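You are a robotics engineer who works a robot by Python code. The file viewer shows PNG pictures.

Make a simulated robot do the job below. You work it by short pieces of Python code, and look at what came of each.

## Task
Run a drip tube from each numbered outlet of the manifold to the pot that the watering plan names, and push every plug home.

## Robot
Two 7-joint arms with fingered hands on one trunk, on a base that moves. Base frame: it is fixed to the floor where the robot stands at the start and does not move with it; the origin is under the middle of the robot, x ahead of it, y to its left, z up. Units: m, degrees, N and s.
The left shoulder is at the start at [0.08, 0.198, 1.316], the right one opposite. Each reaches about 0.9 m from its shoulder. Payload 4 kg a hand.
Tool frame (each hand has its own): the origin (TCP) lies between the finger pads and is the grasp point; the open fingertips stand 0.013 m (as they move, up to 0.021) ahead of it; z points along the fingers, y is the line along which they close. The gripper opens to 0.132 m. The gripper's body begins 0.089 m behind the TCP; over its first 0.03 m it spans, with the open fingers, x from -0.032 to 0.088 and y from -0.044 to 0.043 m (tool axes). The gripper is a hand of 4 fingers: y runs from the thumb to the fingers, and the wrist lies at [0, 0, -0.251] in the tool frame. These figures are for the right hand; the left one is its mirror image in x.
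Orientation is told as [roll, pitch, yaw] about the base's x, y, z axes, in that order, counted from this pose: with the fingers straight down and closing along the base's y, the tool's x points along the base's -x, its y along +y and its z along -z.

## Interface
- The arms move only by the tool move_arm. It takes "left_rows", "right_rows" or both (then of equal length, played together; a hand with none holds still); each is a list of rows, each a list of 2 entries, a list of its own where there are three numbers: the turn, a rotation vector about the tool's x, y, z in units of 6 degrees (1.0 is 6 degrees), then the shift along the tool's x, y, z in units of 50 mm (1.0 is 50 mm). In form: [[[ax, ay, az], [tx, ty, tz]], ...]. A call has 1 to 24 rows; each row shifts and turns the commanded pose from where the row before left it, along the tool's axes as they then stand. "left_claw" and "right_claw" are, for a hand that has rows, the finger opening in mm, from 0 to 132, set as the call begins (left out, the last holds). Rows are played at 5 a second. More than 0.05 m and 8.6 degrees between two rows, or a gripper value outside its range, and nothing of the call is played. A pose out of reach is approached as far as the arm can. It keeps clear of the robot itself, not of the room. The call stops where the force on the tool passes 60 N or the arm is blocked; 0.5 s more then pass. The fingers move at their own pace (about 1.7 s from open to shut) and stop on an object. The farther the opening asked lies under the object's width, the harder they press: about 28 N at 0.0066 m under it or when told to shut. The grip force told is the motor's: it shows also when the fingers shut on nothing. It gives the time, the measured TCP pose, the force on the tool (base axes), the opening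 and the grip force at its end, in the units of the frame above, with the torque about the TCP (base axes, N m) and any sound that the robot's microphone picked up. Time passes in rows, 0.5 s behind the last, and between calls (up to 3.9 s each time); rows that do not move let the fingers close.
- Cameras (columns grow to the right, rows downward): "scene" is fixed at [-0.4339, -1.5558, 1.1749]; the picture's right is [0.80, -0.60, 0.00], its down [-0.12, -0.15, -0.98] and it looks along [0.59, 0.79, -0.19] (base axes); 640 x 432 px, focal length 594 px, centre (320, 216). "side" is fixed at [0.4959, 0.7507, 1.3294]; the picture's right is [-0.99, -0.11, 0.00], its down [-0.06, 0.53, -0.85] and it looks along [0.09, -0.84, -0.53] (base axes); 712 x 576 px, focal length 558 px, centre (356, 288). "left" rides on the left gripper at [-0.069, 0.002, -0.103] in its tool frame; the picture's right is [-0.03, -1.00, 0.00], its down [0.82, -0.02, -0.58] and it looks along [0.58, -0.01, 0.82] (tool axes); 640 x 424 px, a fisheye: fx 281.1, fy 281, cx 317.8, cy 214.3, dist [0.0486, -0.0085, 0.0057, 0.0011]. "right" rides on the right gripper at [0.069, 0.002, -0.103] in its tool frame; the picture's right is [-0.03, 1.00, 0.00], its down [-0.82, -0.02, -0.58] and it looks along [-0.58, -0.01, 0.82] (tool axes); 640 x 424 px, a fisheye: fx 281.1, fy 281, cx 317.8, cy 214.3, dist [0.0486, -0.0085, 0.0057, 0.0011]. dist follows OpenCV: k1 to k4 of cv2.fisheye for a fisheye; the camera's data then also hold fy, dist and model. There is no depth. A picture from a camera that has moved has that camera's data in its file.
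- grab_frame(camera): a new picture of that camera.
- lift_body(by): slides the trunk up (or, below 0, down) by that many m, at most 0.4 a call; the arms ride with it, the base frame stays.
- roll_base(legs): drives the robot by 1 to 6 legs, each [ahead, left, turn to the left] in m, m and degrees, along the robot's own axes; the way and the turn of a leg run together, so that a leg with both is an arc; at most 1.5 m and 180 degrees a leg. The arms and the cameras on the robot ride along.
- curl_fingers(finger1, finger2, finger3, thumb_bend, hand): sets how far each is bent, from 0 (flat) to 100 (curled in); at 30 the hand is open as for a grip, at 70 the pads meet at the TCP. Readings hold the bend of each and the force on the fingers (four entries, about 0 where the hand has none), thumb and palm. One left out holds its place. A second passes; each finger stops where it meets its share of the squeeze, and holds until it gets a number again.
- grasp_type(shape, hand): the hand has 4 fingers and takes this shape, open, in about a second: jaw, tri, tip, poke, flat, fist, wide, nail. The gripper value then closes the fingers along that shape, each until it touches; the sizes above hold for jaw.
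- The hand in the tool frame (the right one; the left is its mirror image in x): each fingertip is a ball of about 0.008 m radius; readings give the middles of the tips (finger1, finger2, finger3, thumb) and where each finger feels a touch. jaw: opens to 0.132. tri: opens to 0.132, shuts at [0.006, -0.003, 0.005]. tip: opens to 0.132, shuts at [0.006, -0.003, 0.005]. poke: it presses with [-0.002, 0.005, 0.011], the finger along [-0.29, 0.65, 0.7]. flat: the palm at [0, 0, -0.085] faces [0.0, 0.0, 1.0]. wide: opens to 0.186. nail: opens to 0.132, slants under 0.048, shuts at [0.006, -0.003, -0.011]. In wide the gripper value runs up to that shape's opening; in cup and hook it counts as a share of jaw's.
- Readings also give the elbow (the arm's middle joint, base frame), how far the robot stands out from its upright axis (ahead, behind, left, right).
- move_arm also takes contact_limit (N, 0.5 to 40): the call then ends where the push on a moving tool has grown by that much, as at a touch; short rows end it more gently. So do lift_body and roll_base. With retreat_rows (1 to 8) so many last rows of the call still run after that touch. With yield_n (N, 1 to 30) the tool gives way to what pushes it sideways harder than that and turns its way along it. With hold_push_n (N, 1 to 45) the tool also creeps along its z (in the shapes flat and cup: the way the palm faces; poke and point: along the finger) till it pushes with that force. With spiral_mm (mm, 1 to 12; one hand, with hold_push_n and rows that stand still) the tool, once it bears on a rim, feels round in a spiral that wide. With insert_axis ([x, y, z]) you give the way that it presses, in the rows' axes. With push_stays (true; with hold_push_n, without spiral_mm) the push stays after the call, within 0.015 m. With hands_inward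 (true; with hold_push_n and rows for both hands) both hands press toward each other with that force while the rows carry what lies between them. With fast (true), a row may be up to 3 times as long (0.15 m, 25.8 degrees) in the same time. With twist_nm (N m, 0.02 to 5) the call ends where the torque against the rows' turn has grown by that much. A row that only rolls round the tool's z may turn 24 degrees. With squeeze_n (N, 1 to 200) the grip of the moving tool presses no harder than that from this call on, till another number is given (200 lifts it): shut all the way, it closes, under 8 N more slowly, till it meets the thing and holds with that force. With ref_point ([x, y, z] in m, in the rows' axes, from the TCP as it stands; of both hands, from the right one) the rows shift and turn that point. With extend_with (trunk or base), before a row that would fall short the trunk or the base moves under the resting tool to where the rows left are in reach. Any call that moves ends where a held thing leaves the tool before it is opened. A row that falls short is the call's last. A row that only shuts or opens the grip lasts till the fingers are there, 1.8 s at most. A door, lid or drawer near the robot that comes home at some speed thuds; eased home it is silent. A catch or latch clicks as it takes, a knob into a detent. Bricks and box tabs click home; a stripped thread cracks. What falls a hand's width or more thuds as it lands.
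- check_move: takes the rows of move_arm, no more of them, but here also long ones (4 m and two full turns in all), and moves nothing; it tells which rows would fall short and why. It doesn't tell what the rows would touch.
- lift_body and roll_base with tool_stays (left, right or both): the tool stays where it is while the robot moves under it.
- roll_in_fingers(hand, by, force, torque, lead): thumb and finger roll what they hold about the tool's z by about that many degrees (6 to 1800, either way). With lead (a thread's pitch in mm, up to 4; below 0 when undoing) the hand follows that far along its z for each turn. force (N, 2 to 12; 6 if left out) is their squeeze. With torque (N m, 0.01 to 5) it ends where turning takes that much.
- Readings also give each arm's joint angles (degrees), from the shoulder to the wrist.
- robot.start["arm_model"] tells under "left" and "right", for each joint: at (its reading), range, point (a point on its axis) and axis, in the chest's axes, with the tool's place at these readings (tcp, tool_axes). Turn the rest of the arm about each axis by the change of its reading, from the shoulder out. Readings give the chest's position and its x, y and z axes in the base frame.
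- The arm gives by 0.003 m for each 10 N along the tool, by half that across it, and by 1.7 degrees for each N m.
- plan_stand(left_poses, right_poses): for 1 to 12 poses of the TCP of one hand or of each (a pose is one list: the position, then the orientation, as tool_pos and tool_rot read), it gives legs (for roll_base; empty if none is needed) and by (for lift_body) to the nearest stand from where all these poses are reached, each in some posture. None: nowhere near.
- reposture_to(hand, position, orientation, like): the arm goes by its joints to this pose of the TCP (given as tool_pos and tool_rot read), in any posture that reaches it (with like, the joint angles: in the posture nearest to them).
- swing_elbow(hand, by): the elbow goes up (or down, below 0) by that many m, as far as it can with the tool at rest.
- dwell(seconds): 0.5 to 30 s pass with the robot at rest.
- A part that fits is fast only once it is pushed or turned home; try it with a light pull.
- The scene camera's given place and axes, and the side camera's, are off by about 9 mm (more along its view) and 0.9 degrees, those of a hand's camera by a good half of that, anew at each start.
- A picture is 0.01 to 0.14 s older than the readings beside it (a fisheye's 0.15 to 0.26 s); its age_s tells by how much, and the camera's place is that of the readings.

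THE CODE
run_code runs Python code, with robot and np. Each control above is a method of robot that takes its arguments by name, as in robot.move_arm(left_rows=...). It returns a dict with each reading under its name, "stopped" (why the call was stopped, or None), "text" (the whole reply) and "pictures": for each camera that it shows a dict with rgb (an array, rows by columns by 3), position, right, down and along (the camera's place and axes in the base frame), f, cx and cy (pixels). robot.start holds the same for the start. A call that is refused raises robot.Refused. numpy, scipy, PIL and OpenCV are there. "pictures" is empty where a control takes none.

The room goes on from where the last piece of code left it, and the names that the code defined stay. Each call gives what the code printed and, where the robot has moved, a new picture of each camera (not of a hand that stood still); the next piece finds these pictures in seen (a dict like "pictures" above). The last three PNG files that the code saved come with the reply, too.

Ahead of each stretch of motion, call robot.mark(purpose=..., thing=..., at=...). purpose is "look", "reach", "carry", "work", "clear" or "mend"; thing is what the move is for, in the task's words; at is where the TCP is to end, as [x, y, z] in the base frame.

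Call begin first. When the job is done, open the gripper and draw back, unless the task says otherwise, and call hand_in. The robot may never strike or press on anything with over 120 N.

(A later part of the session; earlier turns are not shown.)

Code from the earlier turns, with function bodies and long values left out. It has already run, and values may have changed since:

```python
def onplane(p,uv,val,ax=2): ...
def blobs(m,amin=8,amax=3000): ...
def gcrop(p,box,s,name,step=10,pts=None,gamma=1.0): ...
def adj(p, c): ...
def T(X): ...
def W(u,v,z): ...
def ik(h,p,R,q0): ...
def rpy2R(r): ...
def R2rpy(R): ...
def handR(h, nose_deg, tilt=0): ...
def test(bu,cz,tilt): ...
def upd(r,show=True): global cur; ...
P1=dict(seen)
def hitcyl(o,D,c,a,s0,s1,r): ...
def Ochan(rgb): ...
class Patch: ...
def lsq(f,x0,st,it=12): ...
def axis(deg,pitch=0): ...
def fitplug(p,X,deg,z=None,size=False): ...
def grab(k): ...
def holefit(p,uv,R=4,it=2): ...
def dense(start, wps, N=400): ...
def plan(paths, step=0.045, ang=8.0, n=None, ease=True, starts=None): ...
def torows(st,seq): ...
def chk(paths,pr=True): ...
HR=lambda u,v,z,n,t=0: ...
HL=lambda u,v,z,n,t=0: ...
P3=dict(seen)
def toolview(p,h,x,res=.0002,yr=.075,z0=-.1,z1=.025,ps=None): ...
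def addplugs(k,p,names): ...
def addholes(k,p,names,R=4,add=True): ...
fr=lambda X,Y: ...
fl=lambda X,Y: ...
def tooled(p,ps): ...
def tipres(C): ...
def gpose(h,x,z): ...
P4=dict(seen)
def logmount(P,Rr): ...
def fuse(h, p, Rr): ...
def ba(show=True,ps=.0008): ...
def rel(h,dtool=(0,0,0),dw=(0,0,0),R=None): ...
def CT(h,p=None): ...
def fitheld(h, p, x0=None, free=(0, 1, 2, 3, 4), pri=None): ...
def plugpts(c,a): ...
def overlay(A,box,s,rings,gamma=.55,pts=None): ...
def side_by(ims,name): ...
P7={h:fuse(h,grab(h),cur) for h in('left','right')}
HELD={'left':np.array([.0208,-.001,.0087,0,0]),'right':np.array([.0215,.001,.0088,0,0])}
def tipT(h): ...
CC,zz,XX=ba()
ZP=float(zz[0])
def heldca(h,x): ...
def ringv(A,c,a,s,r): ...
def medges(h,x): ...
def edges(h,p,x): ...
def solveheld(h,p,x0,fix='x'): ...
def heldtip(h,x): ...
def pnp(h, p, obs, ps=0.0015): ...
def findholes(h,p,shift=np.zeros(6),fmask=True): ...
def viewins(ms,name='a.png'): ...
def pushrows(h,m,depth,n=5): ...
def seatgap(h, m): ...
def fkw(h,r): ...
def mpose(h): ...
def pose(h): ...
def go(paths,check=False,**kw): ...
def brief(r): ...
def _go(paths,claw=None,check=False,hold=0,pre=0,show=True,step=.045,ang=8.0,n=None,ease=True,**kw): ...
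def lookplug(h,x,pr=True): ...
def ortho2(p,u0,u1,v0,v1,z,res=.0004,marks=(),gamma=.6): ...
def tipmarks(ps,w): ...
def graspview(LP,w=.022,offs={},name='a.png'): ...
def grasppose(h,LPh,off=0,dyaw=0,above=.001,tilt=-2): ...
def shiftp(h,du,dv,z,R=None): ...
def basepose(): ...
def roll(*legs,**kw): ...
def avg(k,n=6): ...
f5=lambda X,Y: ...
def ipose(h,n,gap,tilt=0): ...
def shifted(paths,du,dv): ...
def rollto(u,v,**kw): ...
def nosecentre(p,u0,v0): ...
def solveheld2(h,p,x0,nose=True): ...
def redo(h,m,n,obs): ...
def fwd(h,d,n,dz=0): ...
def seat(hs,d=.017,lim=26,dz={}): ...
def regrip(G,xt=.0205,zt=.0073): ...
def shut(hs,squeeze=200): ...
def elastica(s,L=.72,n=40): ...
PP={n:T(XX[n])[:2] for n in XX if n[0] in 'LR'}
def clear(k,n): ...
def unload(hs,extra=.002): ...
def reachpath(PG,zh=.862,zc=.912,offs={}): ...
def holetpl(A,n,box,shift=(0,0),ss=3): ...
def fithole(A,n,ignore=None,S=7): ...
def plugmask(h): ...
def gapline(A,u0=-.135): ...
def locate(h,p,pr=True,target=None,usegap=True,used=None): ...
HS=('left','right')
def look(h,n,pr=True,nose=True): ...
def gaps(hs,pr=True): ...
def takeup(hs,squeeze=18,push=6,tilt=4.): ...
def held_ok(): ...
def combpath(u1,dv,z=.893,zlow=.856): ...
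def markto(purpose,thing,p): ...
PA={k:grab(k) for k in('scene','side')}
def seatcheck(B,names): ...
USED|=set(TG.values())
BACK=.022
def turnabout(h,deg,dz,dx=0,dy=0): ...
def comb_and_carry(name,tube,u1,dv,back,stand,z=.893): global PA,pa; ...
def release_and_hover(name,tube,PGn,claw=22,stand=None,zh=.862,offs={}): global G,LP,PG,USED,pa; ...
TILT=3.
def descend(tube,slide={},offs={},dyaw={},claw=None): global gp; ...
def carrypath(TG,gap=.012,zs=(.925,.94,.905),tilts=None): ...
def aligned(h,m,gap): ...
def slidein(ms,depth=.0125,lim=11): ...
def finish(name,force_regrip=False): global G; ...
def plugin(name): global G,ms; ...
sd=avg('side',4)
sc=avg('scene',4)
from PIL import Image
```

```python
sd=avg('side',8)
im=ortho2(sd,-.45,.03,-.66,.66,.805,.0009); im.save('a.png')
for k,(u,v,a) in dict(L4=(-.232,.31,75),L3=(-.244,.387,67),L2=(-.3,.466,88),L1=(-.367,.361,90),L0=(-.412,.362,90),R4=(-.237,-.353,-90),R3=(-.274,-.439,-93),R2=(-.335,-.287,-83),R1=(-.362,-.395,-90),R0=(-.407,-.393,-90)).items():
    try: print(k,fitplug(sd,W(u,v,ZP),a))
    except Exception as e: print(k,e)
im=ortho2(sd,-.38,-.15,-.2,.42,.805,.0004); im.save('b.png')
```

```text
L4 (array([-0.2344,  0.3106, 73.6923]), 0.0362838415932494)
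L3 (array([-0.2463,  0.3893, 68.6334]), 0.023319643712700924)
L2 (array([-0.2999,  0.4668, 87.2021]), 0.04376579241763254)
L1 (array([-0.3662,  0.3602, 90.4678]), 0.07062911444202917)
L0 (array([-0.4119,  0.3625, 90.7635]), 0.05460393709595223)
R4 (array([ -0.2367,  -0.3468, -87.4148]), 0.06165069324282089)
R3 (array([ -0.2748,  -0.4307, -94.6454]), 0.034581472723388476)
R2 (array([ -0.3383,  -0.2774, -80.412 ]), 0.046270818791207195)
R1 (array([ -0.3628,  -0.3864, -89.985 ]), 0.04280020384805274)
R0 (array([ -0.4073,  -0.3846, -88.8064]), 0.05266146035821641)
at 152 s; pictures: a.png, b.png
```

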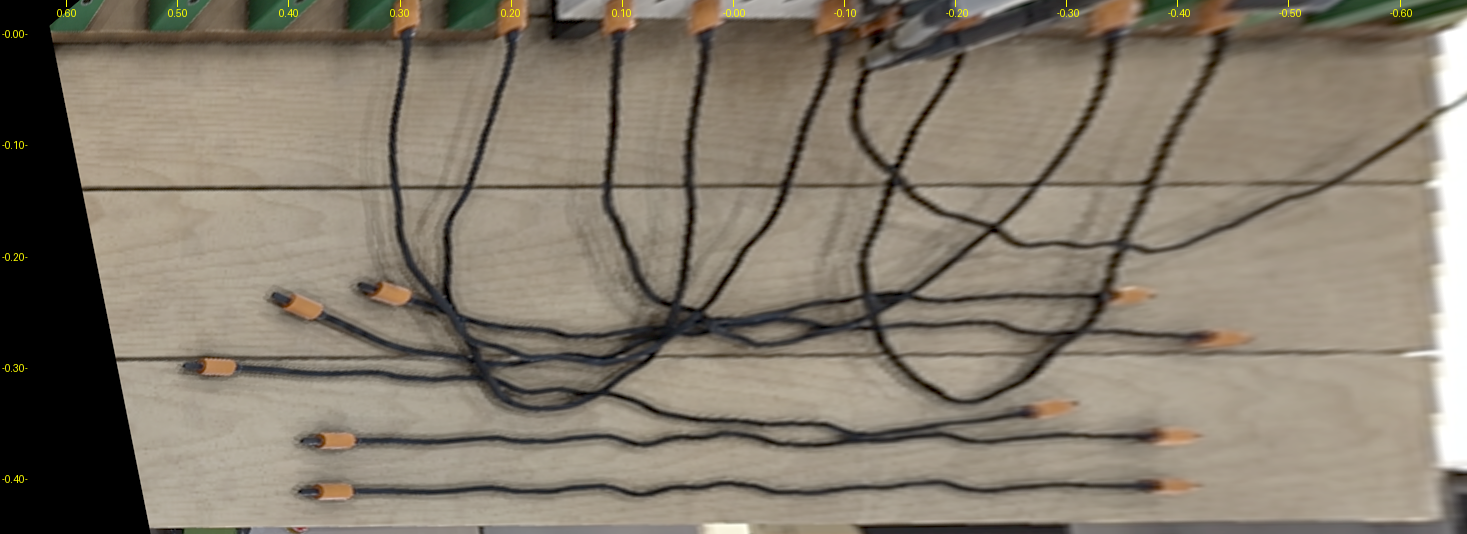

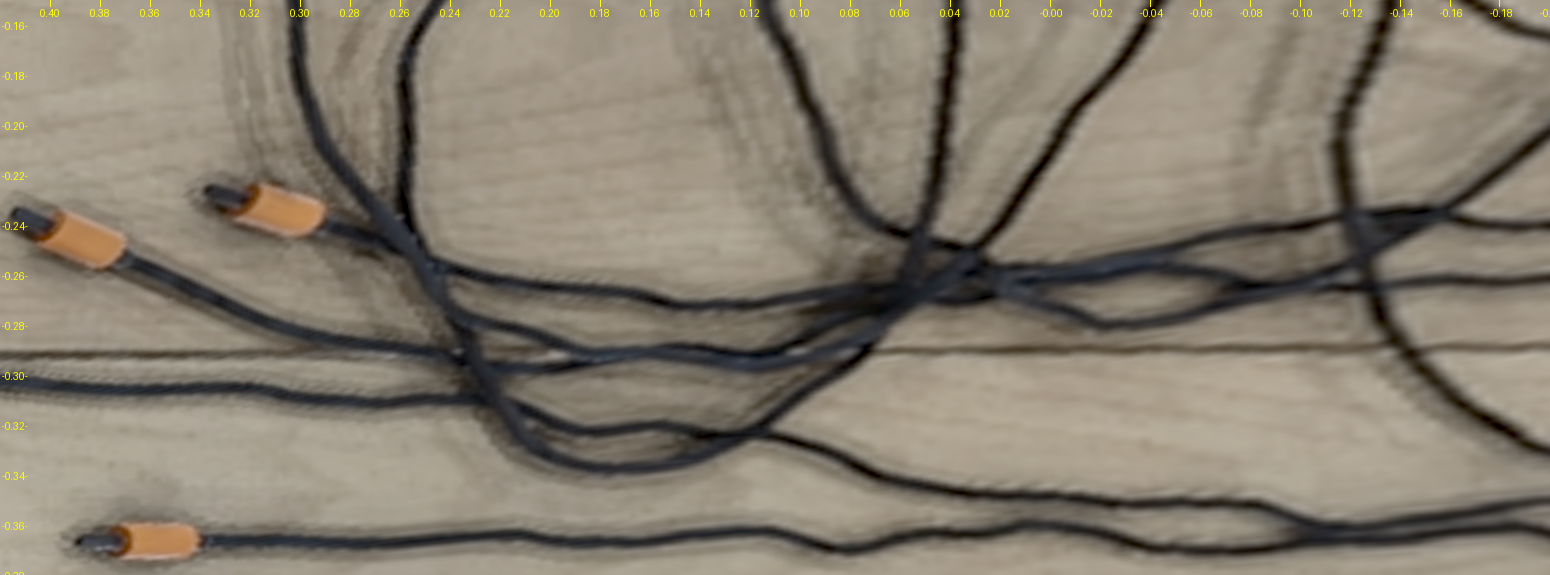

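```python
release_and_hover('outlet 7 and the SAVORY socket','sixth drip tube',{'left':np.r_[-.2335,.3105,74],'right':np.r_[-.274,-.438,-93]},claw=18,stand=(-.68,-.06),offs={'left':.02*axis(74)})
print(basepose())
```

```text
t 153.0 stopped None heard None | left [-0.0373 -0.0499  0.8575] F [ 2.8 -0.8  1.3] g 27.6 ff [0.0, 25.8, 22.5, 0.1] | right [-0.0341 -0.6009  0.8585] F [ 1.2 -0.1  2.5] g 5.7 ff [0.0, 6.0, 5.0, 0.0]
   left ['M2'] gap mm [-0.5  0.5] plug [ 0.0216  0.001   0.0088 -1.6383  1.4969]
   right ['PARSLEY'] gap mm [ 0.  -0.1] plug [ 0.0208  0.0001  0.0093 -2.8641  2.8246]
t 155.4 stopped None heard None | left [-0.077  -0.0501  0.9127] F [-0.5 -0.3 -0.9] g 0.1 ff [0.0, 0.0, 0.0, 0.0] | right [-0.0694 -0.6039  0.9117] F [-0.2 -0.1 -0.4] g 0.0 ff [0.0, 0.0, 0.1, 0.0]
   err {'left': array([-4.7, -0.3,  0.7]), 'right': array([-0.3, -3.1, -0.3])}
t 157.4 stopped None heard None | left [-0.1312  0.113   0.9147] F [ 0.1  0.5 -0.7] g 0.1 ff [0.0, 0.1, 0.0, 0.0] | right [-0.1236 -0.4404  0.9131] F [-0.2  0.3 -0.5] g 0.0 ff [0.0, 0.1, 0.0, 0.0]
   base (array([-0.6815, -0.0603]), np.float64(1.1557241358213046))
14 rows: every row is in reach
t 161.6 stopped None heard None | left [-0.2352  0.3085  0.8601] F [-0.6 -0.3 -0.5] g 0.1 ff [0.0, 0.0, 0.1, 0.0] | right [-0.2716 -0.4182  0.8596] F [-0.5 -0.5 -0.1] g 0.0 ff [0.1, 0.0, 0.1, 0.1]
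   err {'left': array([-1.2, -0. , -1.9]), 'right': array([ 1.3, -2.2, -2.4])}
   left plug [-0.2334  0.3109 72.636 ] 0.033 in tool [0.0017 0.0015 0.0536] tool z 0.8598
   right plug [ -0.2745  -0.439  -93.4987] 0.036 in tool [-0.0213 -0.0027  0.0533] tool z 0.8596
(array([-0.6815, -0.0604]), np.float64(1.1557241358213046))
at 162 s; pictures: scene, right, left, side, a.png
```

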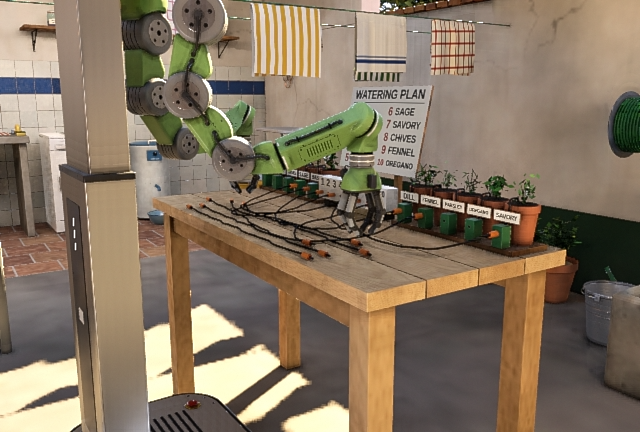

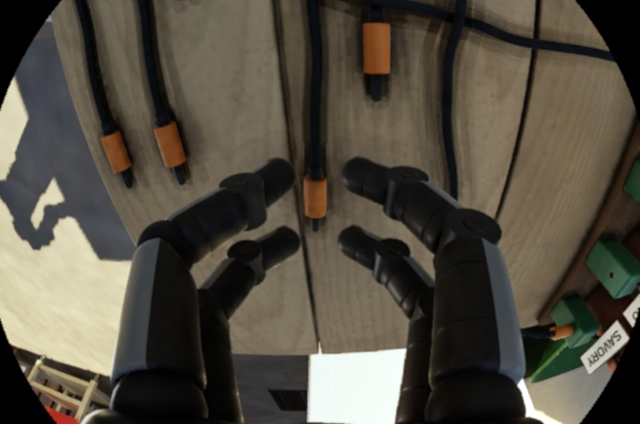

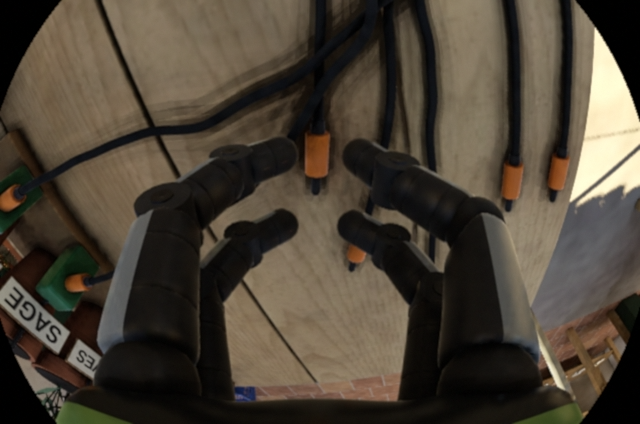

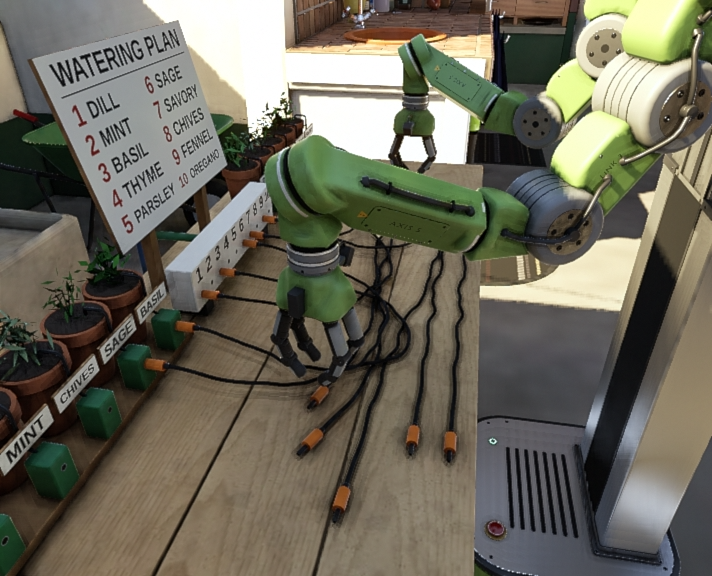

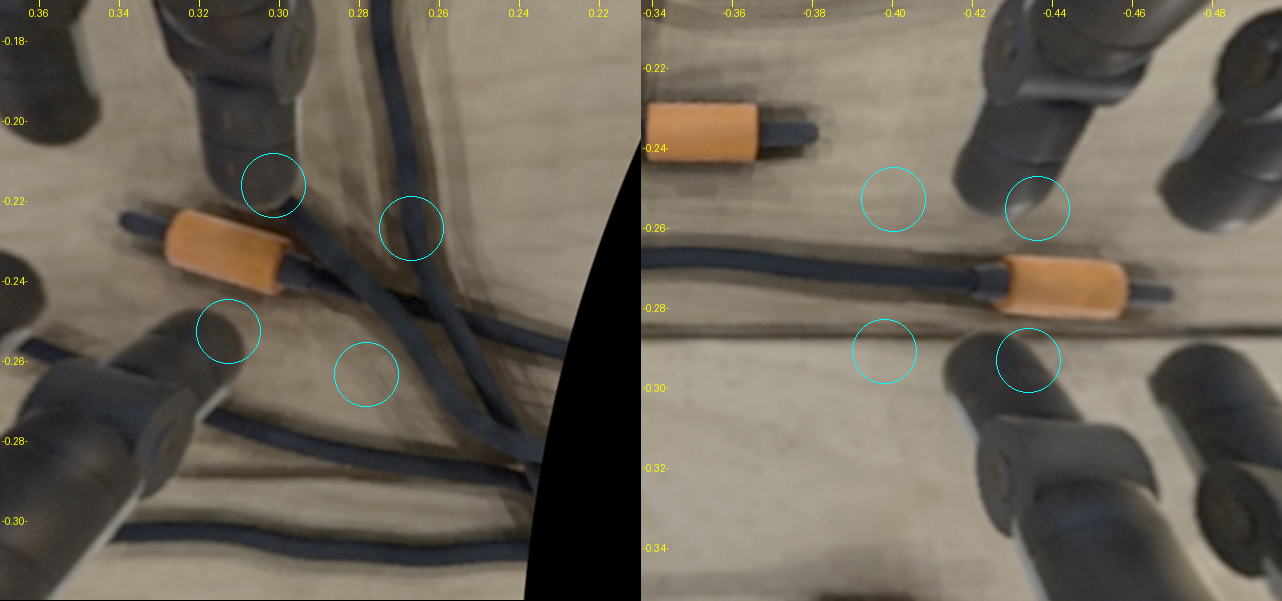

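```python
TG={'left':'THYME','right':'M4'}
r=descend('sixth drip tube',slide={'left':.054},claw={'left':22,'right':22})
for h in HS:
    p=grab(h); print(h,solveheld(h,p,[BACK,0,.0085,0,TILT],fix='z'))
```

```text
t 163.8 stopped None heard None | left [-0.2389  0.2899  0.818 ] F [ 1.5  0.5 -0.5] g 0.0 ff [0.1, 0.0, 0.0, 0.0] | right [-0.2743 -0.4171  0.8176] F [-1.   0.1 -0.3] g 0.1 ff [0.1, 0.0, 0.1, 0.0]
   err {'left': array([-0.3,  0.7, -1.3]), 'right': array([ 1.1, -1.4, -1.9])}
left (array([ 0.0193, -0.0015,  0.0085, -0.8933,  3.    ]), array([-0.9 ,  1.13,  0.01, -0.01,  2.54]))
right (array([ 0.0218,  0.0007,  0.0085, -0.962 ,  3.    ]), array([-0.53,  0.68,  0.  , -0.  ,  1.82]))
at 164 s; pictures: scene, right, left, side
```

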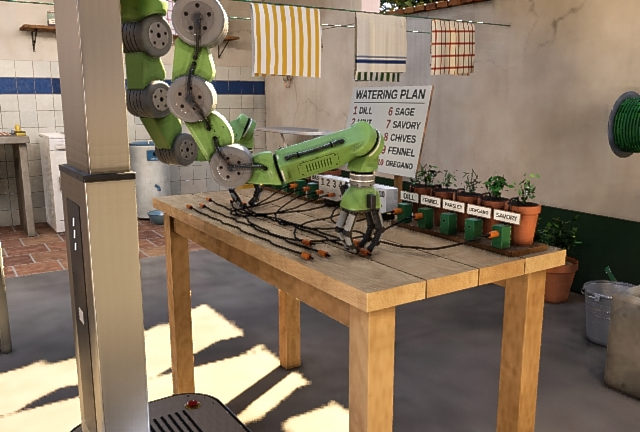

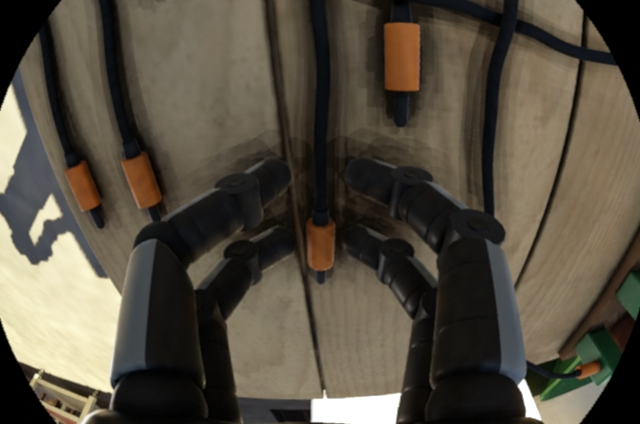

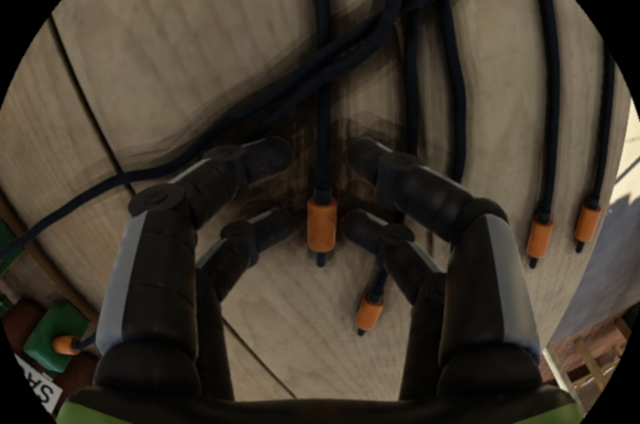

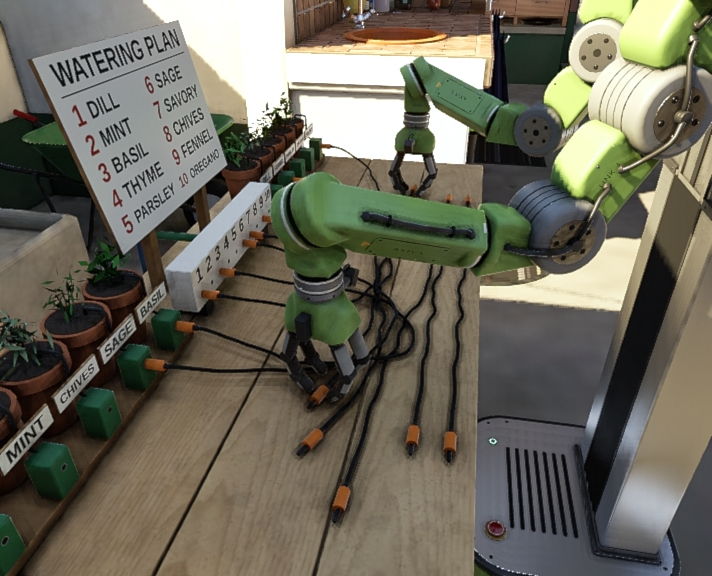

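```python
takeup(HS,tilt=TILT)
assert all(.017<HELD[h][0]<.0265 for h in HS)
comb_and_carry('outlet 4 and THYME','sixth drip tube',-.27,0,.14,(-.62,.22))
ims=[Image.fromarray(PA['side']['rgb']),Image.fromarray(PA['scene']['rgb'])]; side_by(ims,'b.png')
ms={h:look(h,TG[h]) for h in TG}; viewins(ms)
```

```text
t 164.9 stopped None heard None | left [-0.2399  0.2889  0.8148] F [-1.4 -0.   6.2] g 0.2 ff [0.1, 2.0, 3.6, 0.1] | right [-0.274  -0.4173  0.8156] F [-1.7  0.6  8. ] g 0.1 ff [0.1, 2.6, 6.2, 0.0]
   left open [ 0.0231 -0.001   0.0085 -0.2625  3.    ] [-0.47  0.59  0.01 -0.01  1.75]
   right open [ 0.0242  0.0008  0.0085 -0.4652  3.    ] [-0.31  0.39 -0.    0.    1.21]
t 167.0 stopped None heard None | left [-0.2392  0.2887  0.8134] F [1.2 0.2 4.4] g 17.5 ff [2.5, 15.7, 15.7, 0.0] | right [-0.2732 -0.4172  0.8146] F [ 0.8 -1.   5.1] g 18.0 ff [2.6, 17.1, 15.6, 0.0]
   left shut [ 0.0231 -0.0002  0.0085  1.0131  3.889 ] [0.   0.   0.   0.   0.55] [[-0.0143, 0.0068, 0.015], [0.0196, 0.0061, 0.0054], [0.0176, -0.0067, 0.0051], None]
   right shut [ 0.0242 -0.0002  0.0085 -2.1374  6.8894] [-0.    0.    0.    0.    1.37] [[0.0145, 0.0072, 0.0154], [-0.0183, 0.0069, 0.0062], [-0.0186, -0.0072, 0.0048], None]
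   span 0.7066 0.7058
4 rows: every row is in reach
t 168.3 stopped None heard None | left [-0.2714  0.2885  0.8923] F [-0.4 -1.5 -0.6] g 17.8 ff [0.1, 15.3, 15.8, 0.0] | right [-0.2674 -0.4164  0.8913] F [-0.1  2.  -0.6] g 18.0 ff [0.0, 15.8, 15.4, 0.0]
   err {'left': array([-1.4, -0.2, -0.7]), 'right': array([ 2.6,  0.8, -1.7])}
   left held [ 0.0231 -0.0001  0.0087  0.0049  2.7638]
   right held [ 0.0242  0.0001  0.009  -2.2008  6.9701]
t 170.3 stopped None heard None | left [-0.4138  0.2872  0.893 ] F [-0.7 -0.5 -0.6] g 17.7 ff [0.0, 15.3, 15.8, 0.0] | right [-0.4112 -0.4192  0.8916] F [ 0.5  0.5 -0.1] g 18.3 ff [0.0, 15.7, 15.4, 0.1]
   base (array([-0.823 , -0.0623]), np.float64(1.2557241358213043))
t 173.2 stopped None heard None | left [-0.2122  0.5798  0.8915] F [-0.  -0.6 -1.6] g 17.9 ff [0.1, 15.2, 15.7, 0.0] | right [-0.2043 -0.1255  0.8914] F [-0.8  0.4 -0.2] g 18.3 ff [0.0, 15.8, 15.4, 0.0]
   base (array([-0.6153,  0.2255]), np.float64(1.3557241358213048))
   left held [ 0.0231 -0.0001  0.0088 -0.0075  3.7199]
   right held [ 0.0242  0.0002  0.0093 -1.4487  6.5943]
14 rows: every row is in reach
t 177.1 stopped None heard None | left [-0.0702  0.6031  0.8586] F [ 0.3 -0.8  0.6] g 17.9 ff [0.0, 15.1, 16.0, 0.0] | right [-0.0698  0.0588  0.8565] F [ 0.4 -0.5  1.2] g 17.5 ff [0.0, 14.2, 14.9, 0.1]
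   err {'left': array([-0.1, -0.6,  1.5]), 'right': array([-0.9,  2. ,  0.8])}
   left ['CHIVES', 'THYME'] maxres 0.2 gap pts 13 gapres -0.4 tool [-0.0704  0.6026  0.858 ]
   left held [ 0.0231 -0.0001  0.0091  0.8659  4.0033] res [-3.77 -0.6 ] hole-tip uvz mm [12.3  1.5 -0.9] angle [-0.  -1.9 -0.8]
   right ['M10', 'M4', 'M8'] maxres 0.11 gap pts 23 gapres 0.1 tool [-0.0694  0.0578  0.8558]
   right held [ 0.0242 -0.0001  0.0111 -0.7369  4.048 ] res [0.66 1.6 ] hole-tip uvz mm [12.5 -0.9  3.1] angle [ 0.   2.1 -1. ]
at 178 s; pictures: scene, right, left, side, b.png, a.png
```

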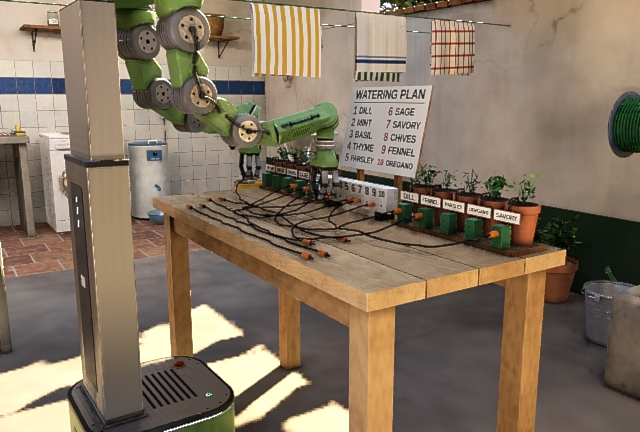

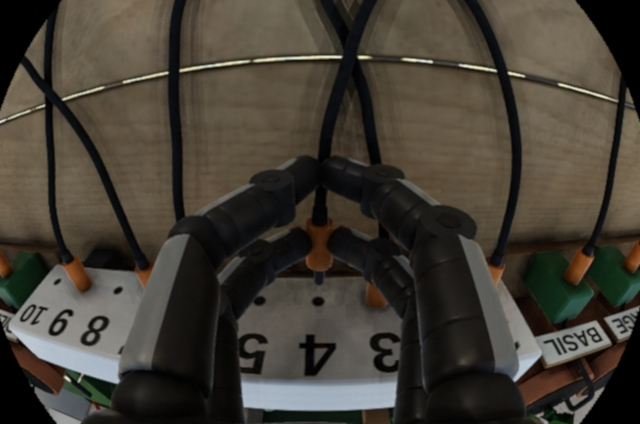

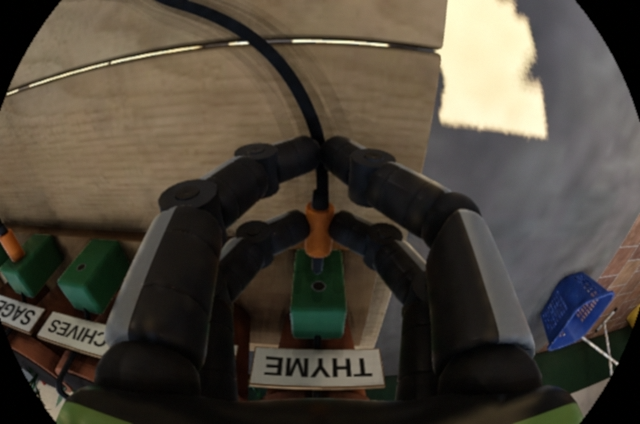

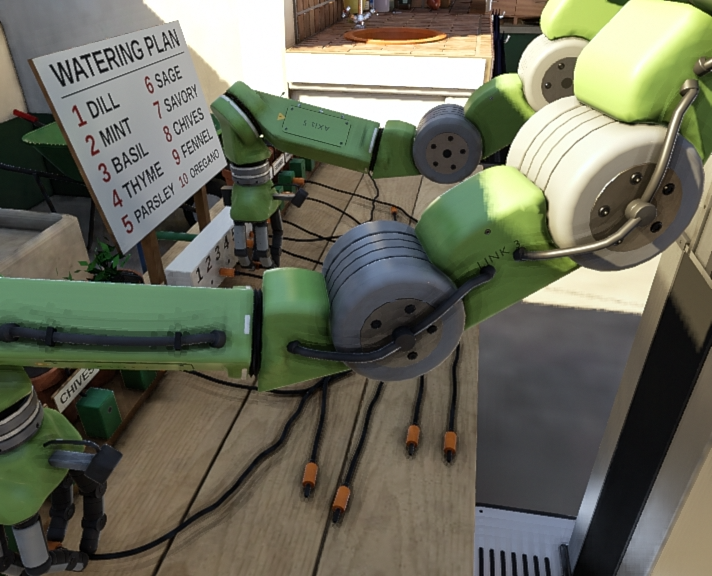

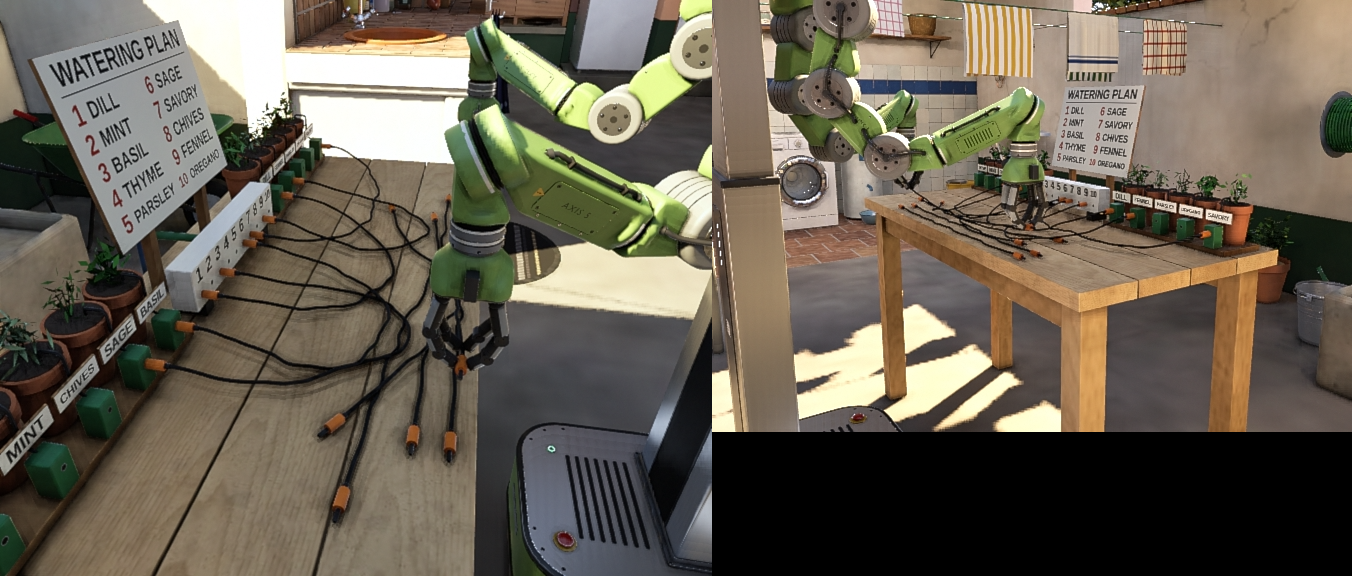

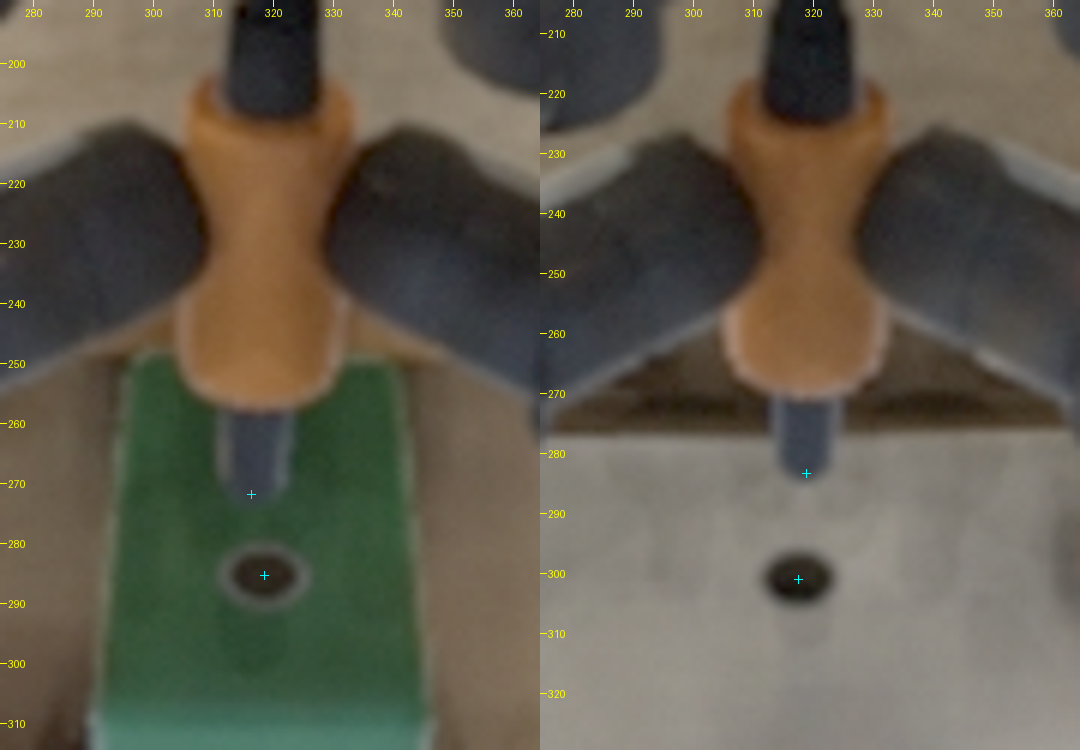

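```python
plugin('outlet 4 and the THYME socket')
```

```text
left ['CHIVES', 'THYME'] maxres 0.16 gap pts 13 gapres -0.2 tool [-0.0704  0.6027  0.8579]
   left held [ 0.0231 -0.0001  0.0091  0.8021  3.8054] res [ 1.59 -0.5 ] hole-tip uvz mm [12.3  1.3 -0.8] angle [-0.  -1.7 -0.7]
   right ['M10', 'M4', 'M8'] maxres 0.12 gap pts 23 gapres 0.1 tool [-0.0694  0.0578  0.8558]
   right held [ 0.0242 -0.0001  0.0112 -0.8347  3.8664] res [0.54 1.7 ] hole-tip uvz mm [12.5 -0.9  3.3] angle [ 0.  2. -1.]
t 179.5 stopped None heard None | left [-0.0637  0.6039  0.8577] F [ 0.1 -0.7 -0.9] g 17.6 ff [0.0, 15.1, 15.9, 0.1] | right [-0.0617  0.0566  0.8587] F [ 0.3 -0.1 -1. ] g 5.1 ff [0.1, 4.6, 4.7, 0.0]
   err {'left': array([-1.5, -1.1,  1.4]), 'right': array([-0.7,  0.7, -0.3])}
   left ['CHIVES', 'THYME'] maxres 0.21 gap pts 12 gapres -0.6 tool [-0.063   0.6034  0.8578]
   left held [ 0.0231 -0.0002  0.0092  0.9301  4.1125] res [-3.73 -0.4 ] hole-tip uvz mm [ 4.9  0.6 -0.7] angle [-0.  -2.  -0.8]
   right ['M10', 'M4', 'M8'] maxres 0.18 gap pts 21 gapres 0.8 tool [-0.0619  0.0554  0.8585]
   right held [ 0.0242 -0.0003  0.0121 -1.571   1.9912] res [0.48 0.4 ] hole-tip uvz mm [5.  2.1 2.5] angle [ 0.1  0.1 -1.8]
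t 181.1 stopped None heard None | left [-0.0461  0.6052  0.8567] F [-6.  -0.6  1.2] g 17.8 ff [0.0, 15.4, 16.3, 0.0] | right [-0.045   0.0585  0.8603] F [-2.9 -0.4  0.5] g 5.3 ff [0.0, 4.4, 4.7, 0.1]
   left ['CHIVES'] gap mm [7.4 7.3] plug [0.0221 0.0006 0.0084 0.1688 2.2772]
   right ['M10', 'M8'] gap mm [6.6 6.6] plug [ 0.0226 -0.0018  0.0109  0.1794  1.9689]
   regrip ['right']
t 182.3 stopped None heard None | left [-0.0458  0.6051  0.8567] F [-5.8 -1.  -0.1] g 18.0 ff [0.1, 15.3, 16.4, 0.0] | right [-0.043   0.0555  0.857 ] F [ 0.3 -0.6  0.2] g 0.1 ff [0.0, 0.4, 0.0, 0.0]
   right ['M10', 'M8'] gap mm [7.4 7.2] plug [0.0201 0.0004 0.0076 0.1412 1.9329]
t 183.6 stopped None heard None | left [-0.0459  0.6052  0.8567] F [-5.2 -0.7  0.5] g 18.0 ff [0.0, 15.5, 16.4, 0.0] | right [-0.0431  0.0557  0.8572] F [1.  0.5 0.1] g 24.6 ff [0.0, 1.8, 1.4, 0.1]
t 185.2 stopped None heard snap, snap | left [-0.0366  0.6042  0.8573] F [-23.4  -2.1   3.1] g 17.7 ff [0.0, 17.0, 16.5, 0.0] | right [-0.0353  0.0559  0.8579] F [-19.4   1.5   5.6] g 28.4 ff [0.0, 24.7, 26.3, 0.0]
   left ['CHIVES'] gap mm [-0.2  0.2] plug [0.021  0.0002 0.0086 0.4123 2.6557]
   right ['M10', 'M8'] gap mm [1.1 1.1] plug [0.019  0.0003 0.0083 0.1427 2.2375]
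at 186 s; pictures: scene, right, left, side, a.png, b.png, c.png
```

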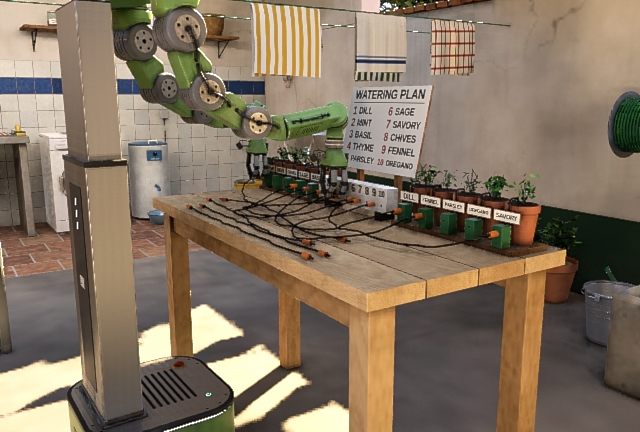

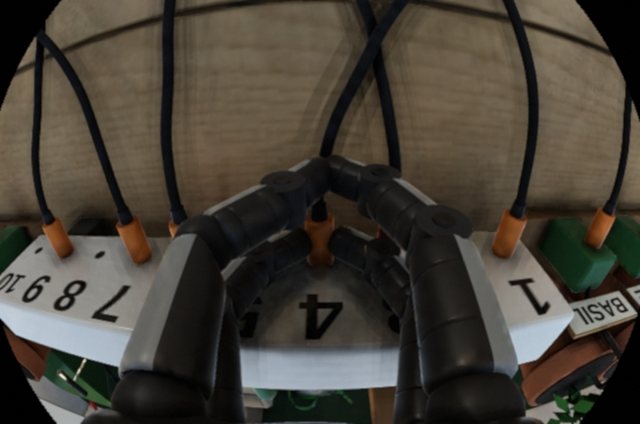

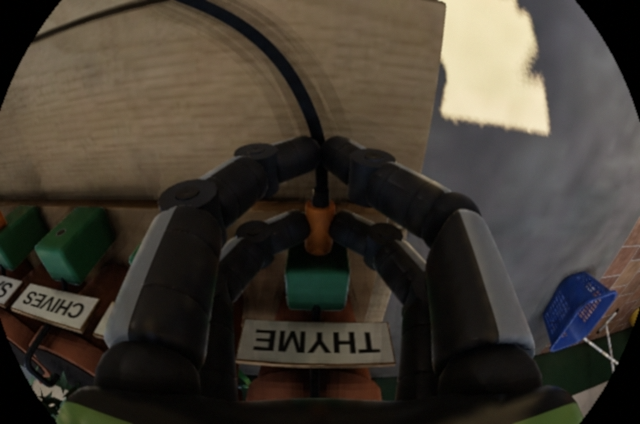

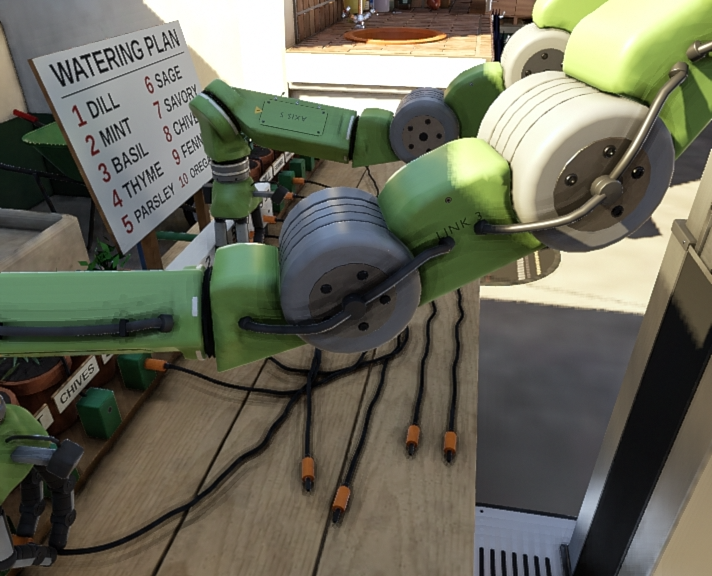

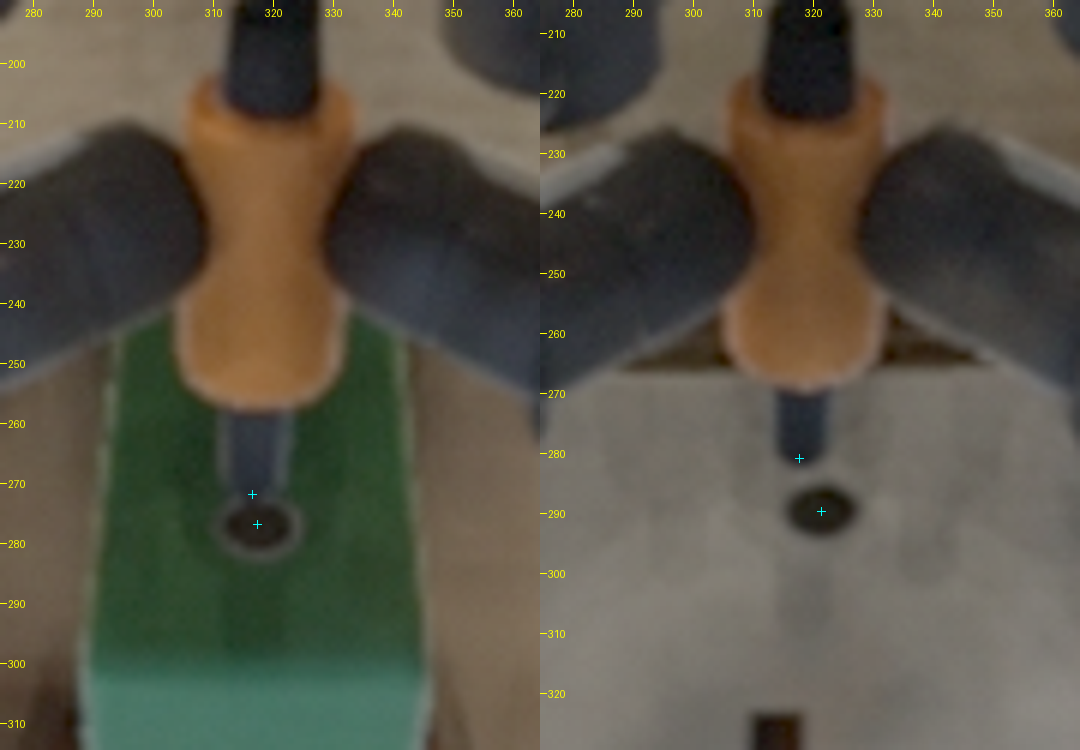

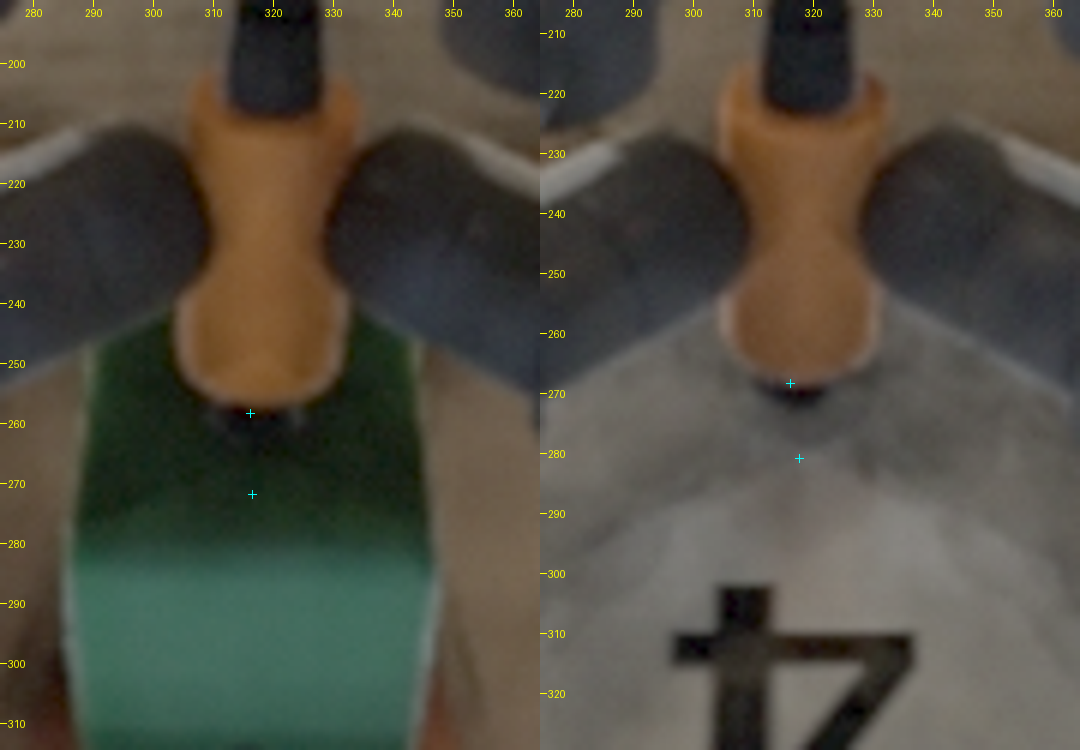

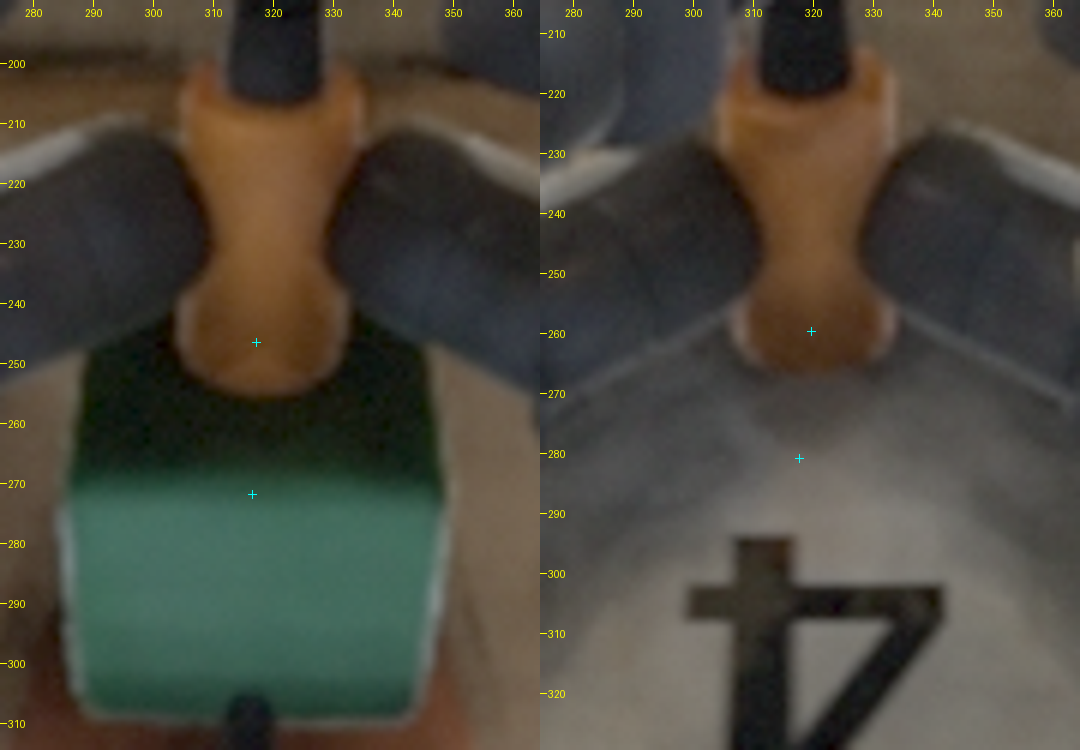

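```python
sd=avg('side',6); sc=avg('scene',6)
ortho2(sd,-.45,.03,-.66,.66,.805,.0009).save('a.png')
ortho2(sc,-.45,.03,-.66,.66,.805,.0009).save('b.png')
for cam,nm in((sd,'side'),(sc,'scene')):
    for b in blobs(Ochan(cam['rgb'])>18,6,900):
        t=T(onplane(cam,b[:2],ZP)[0])
        if -.45<t[0]<-.12 and abs(t[1])<.65: print(nm,np.round(b,1),t)
ortho2(adj(PA['side'],CC['side']),-.45,.03,-.66,.66,.805,.0009).save('c.png')
```

```text
side [412.7 434.6 203. ] [-0.3664  0.3589  0.8062]
side [450.  441.4 228. ] [-0.4122  0.361   0.8062]
side [302.2 468.1 252. ] [-0.2465  0.4348  0.8062]
side [340.9 497.8 295. ] [-0.2997  0.4656  0.8062]
scene [225.3 198.7  30. ] [-0.2486  0.4301  0.8062]
scene [207.7 198.6  17. ] [-0.3009  0.4679  0.8062]
scene [201.4 204.7  18. ] [-0.3664  0.3621  0.8062]
scene [188.2 206.   21. ] [-0.4125  0.3643  0.8062]
scene [342.  239.2  50. ] [-0.2479 -0.3108  0.8062]
scene [306.2 241.4  64. ] [-0.338  -0.2808  0.8062]
scene [321.9 252.6  59. ] [-0.3643 -0.3959  0.8062]
scene [305.2 255.1  72. ] [-0.4091 -0.3938  0.8062]
at 189 s; pictures: a.png, b.png, c.png
```

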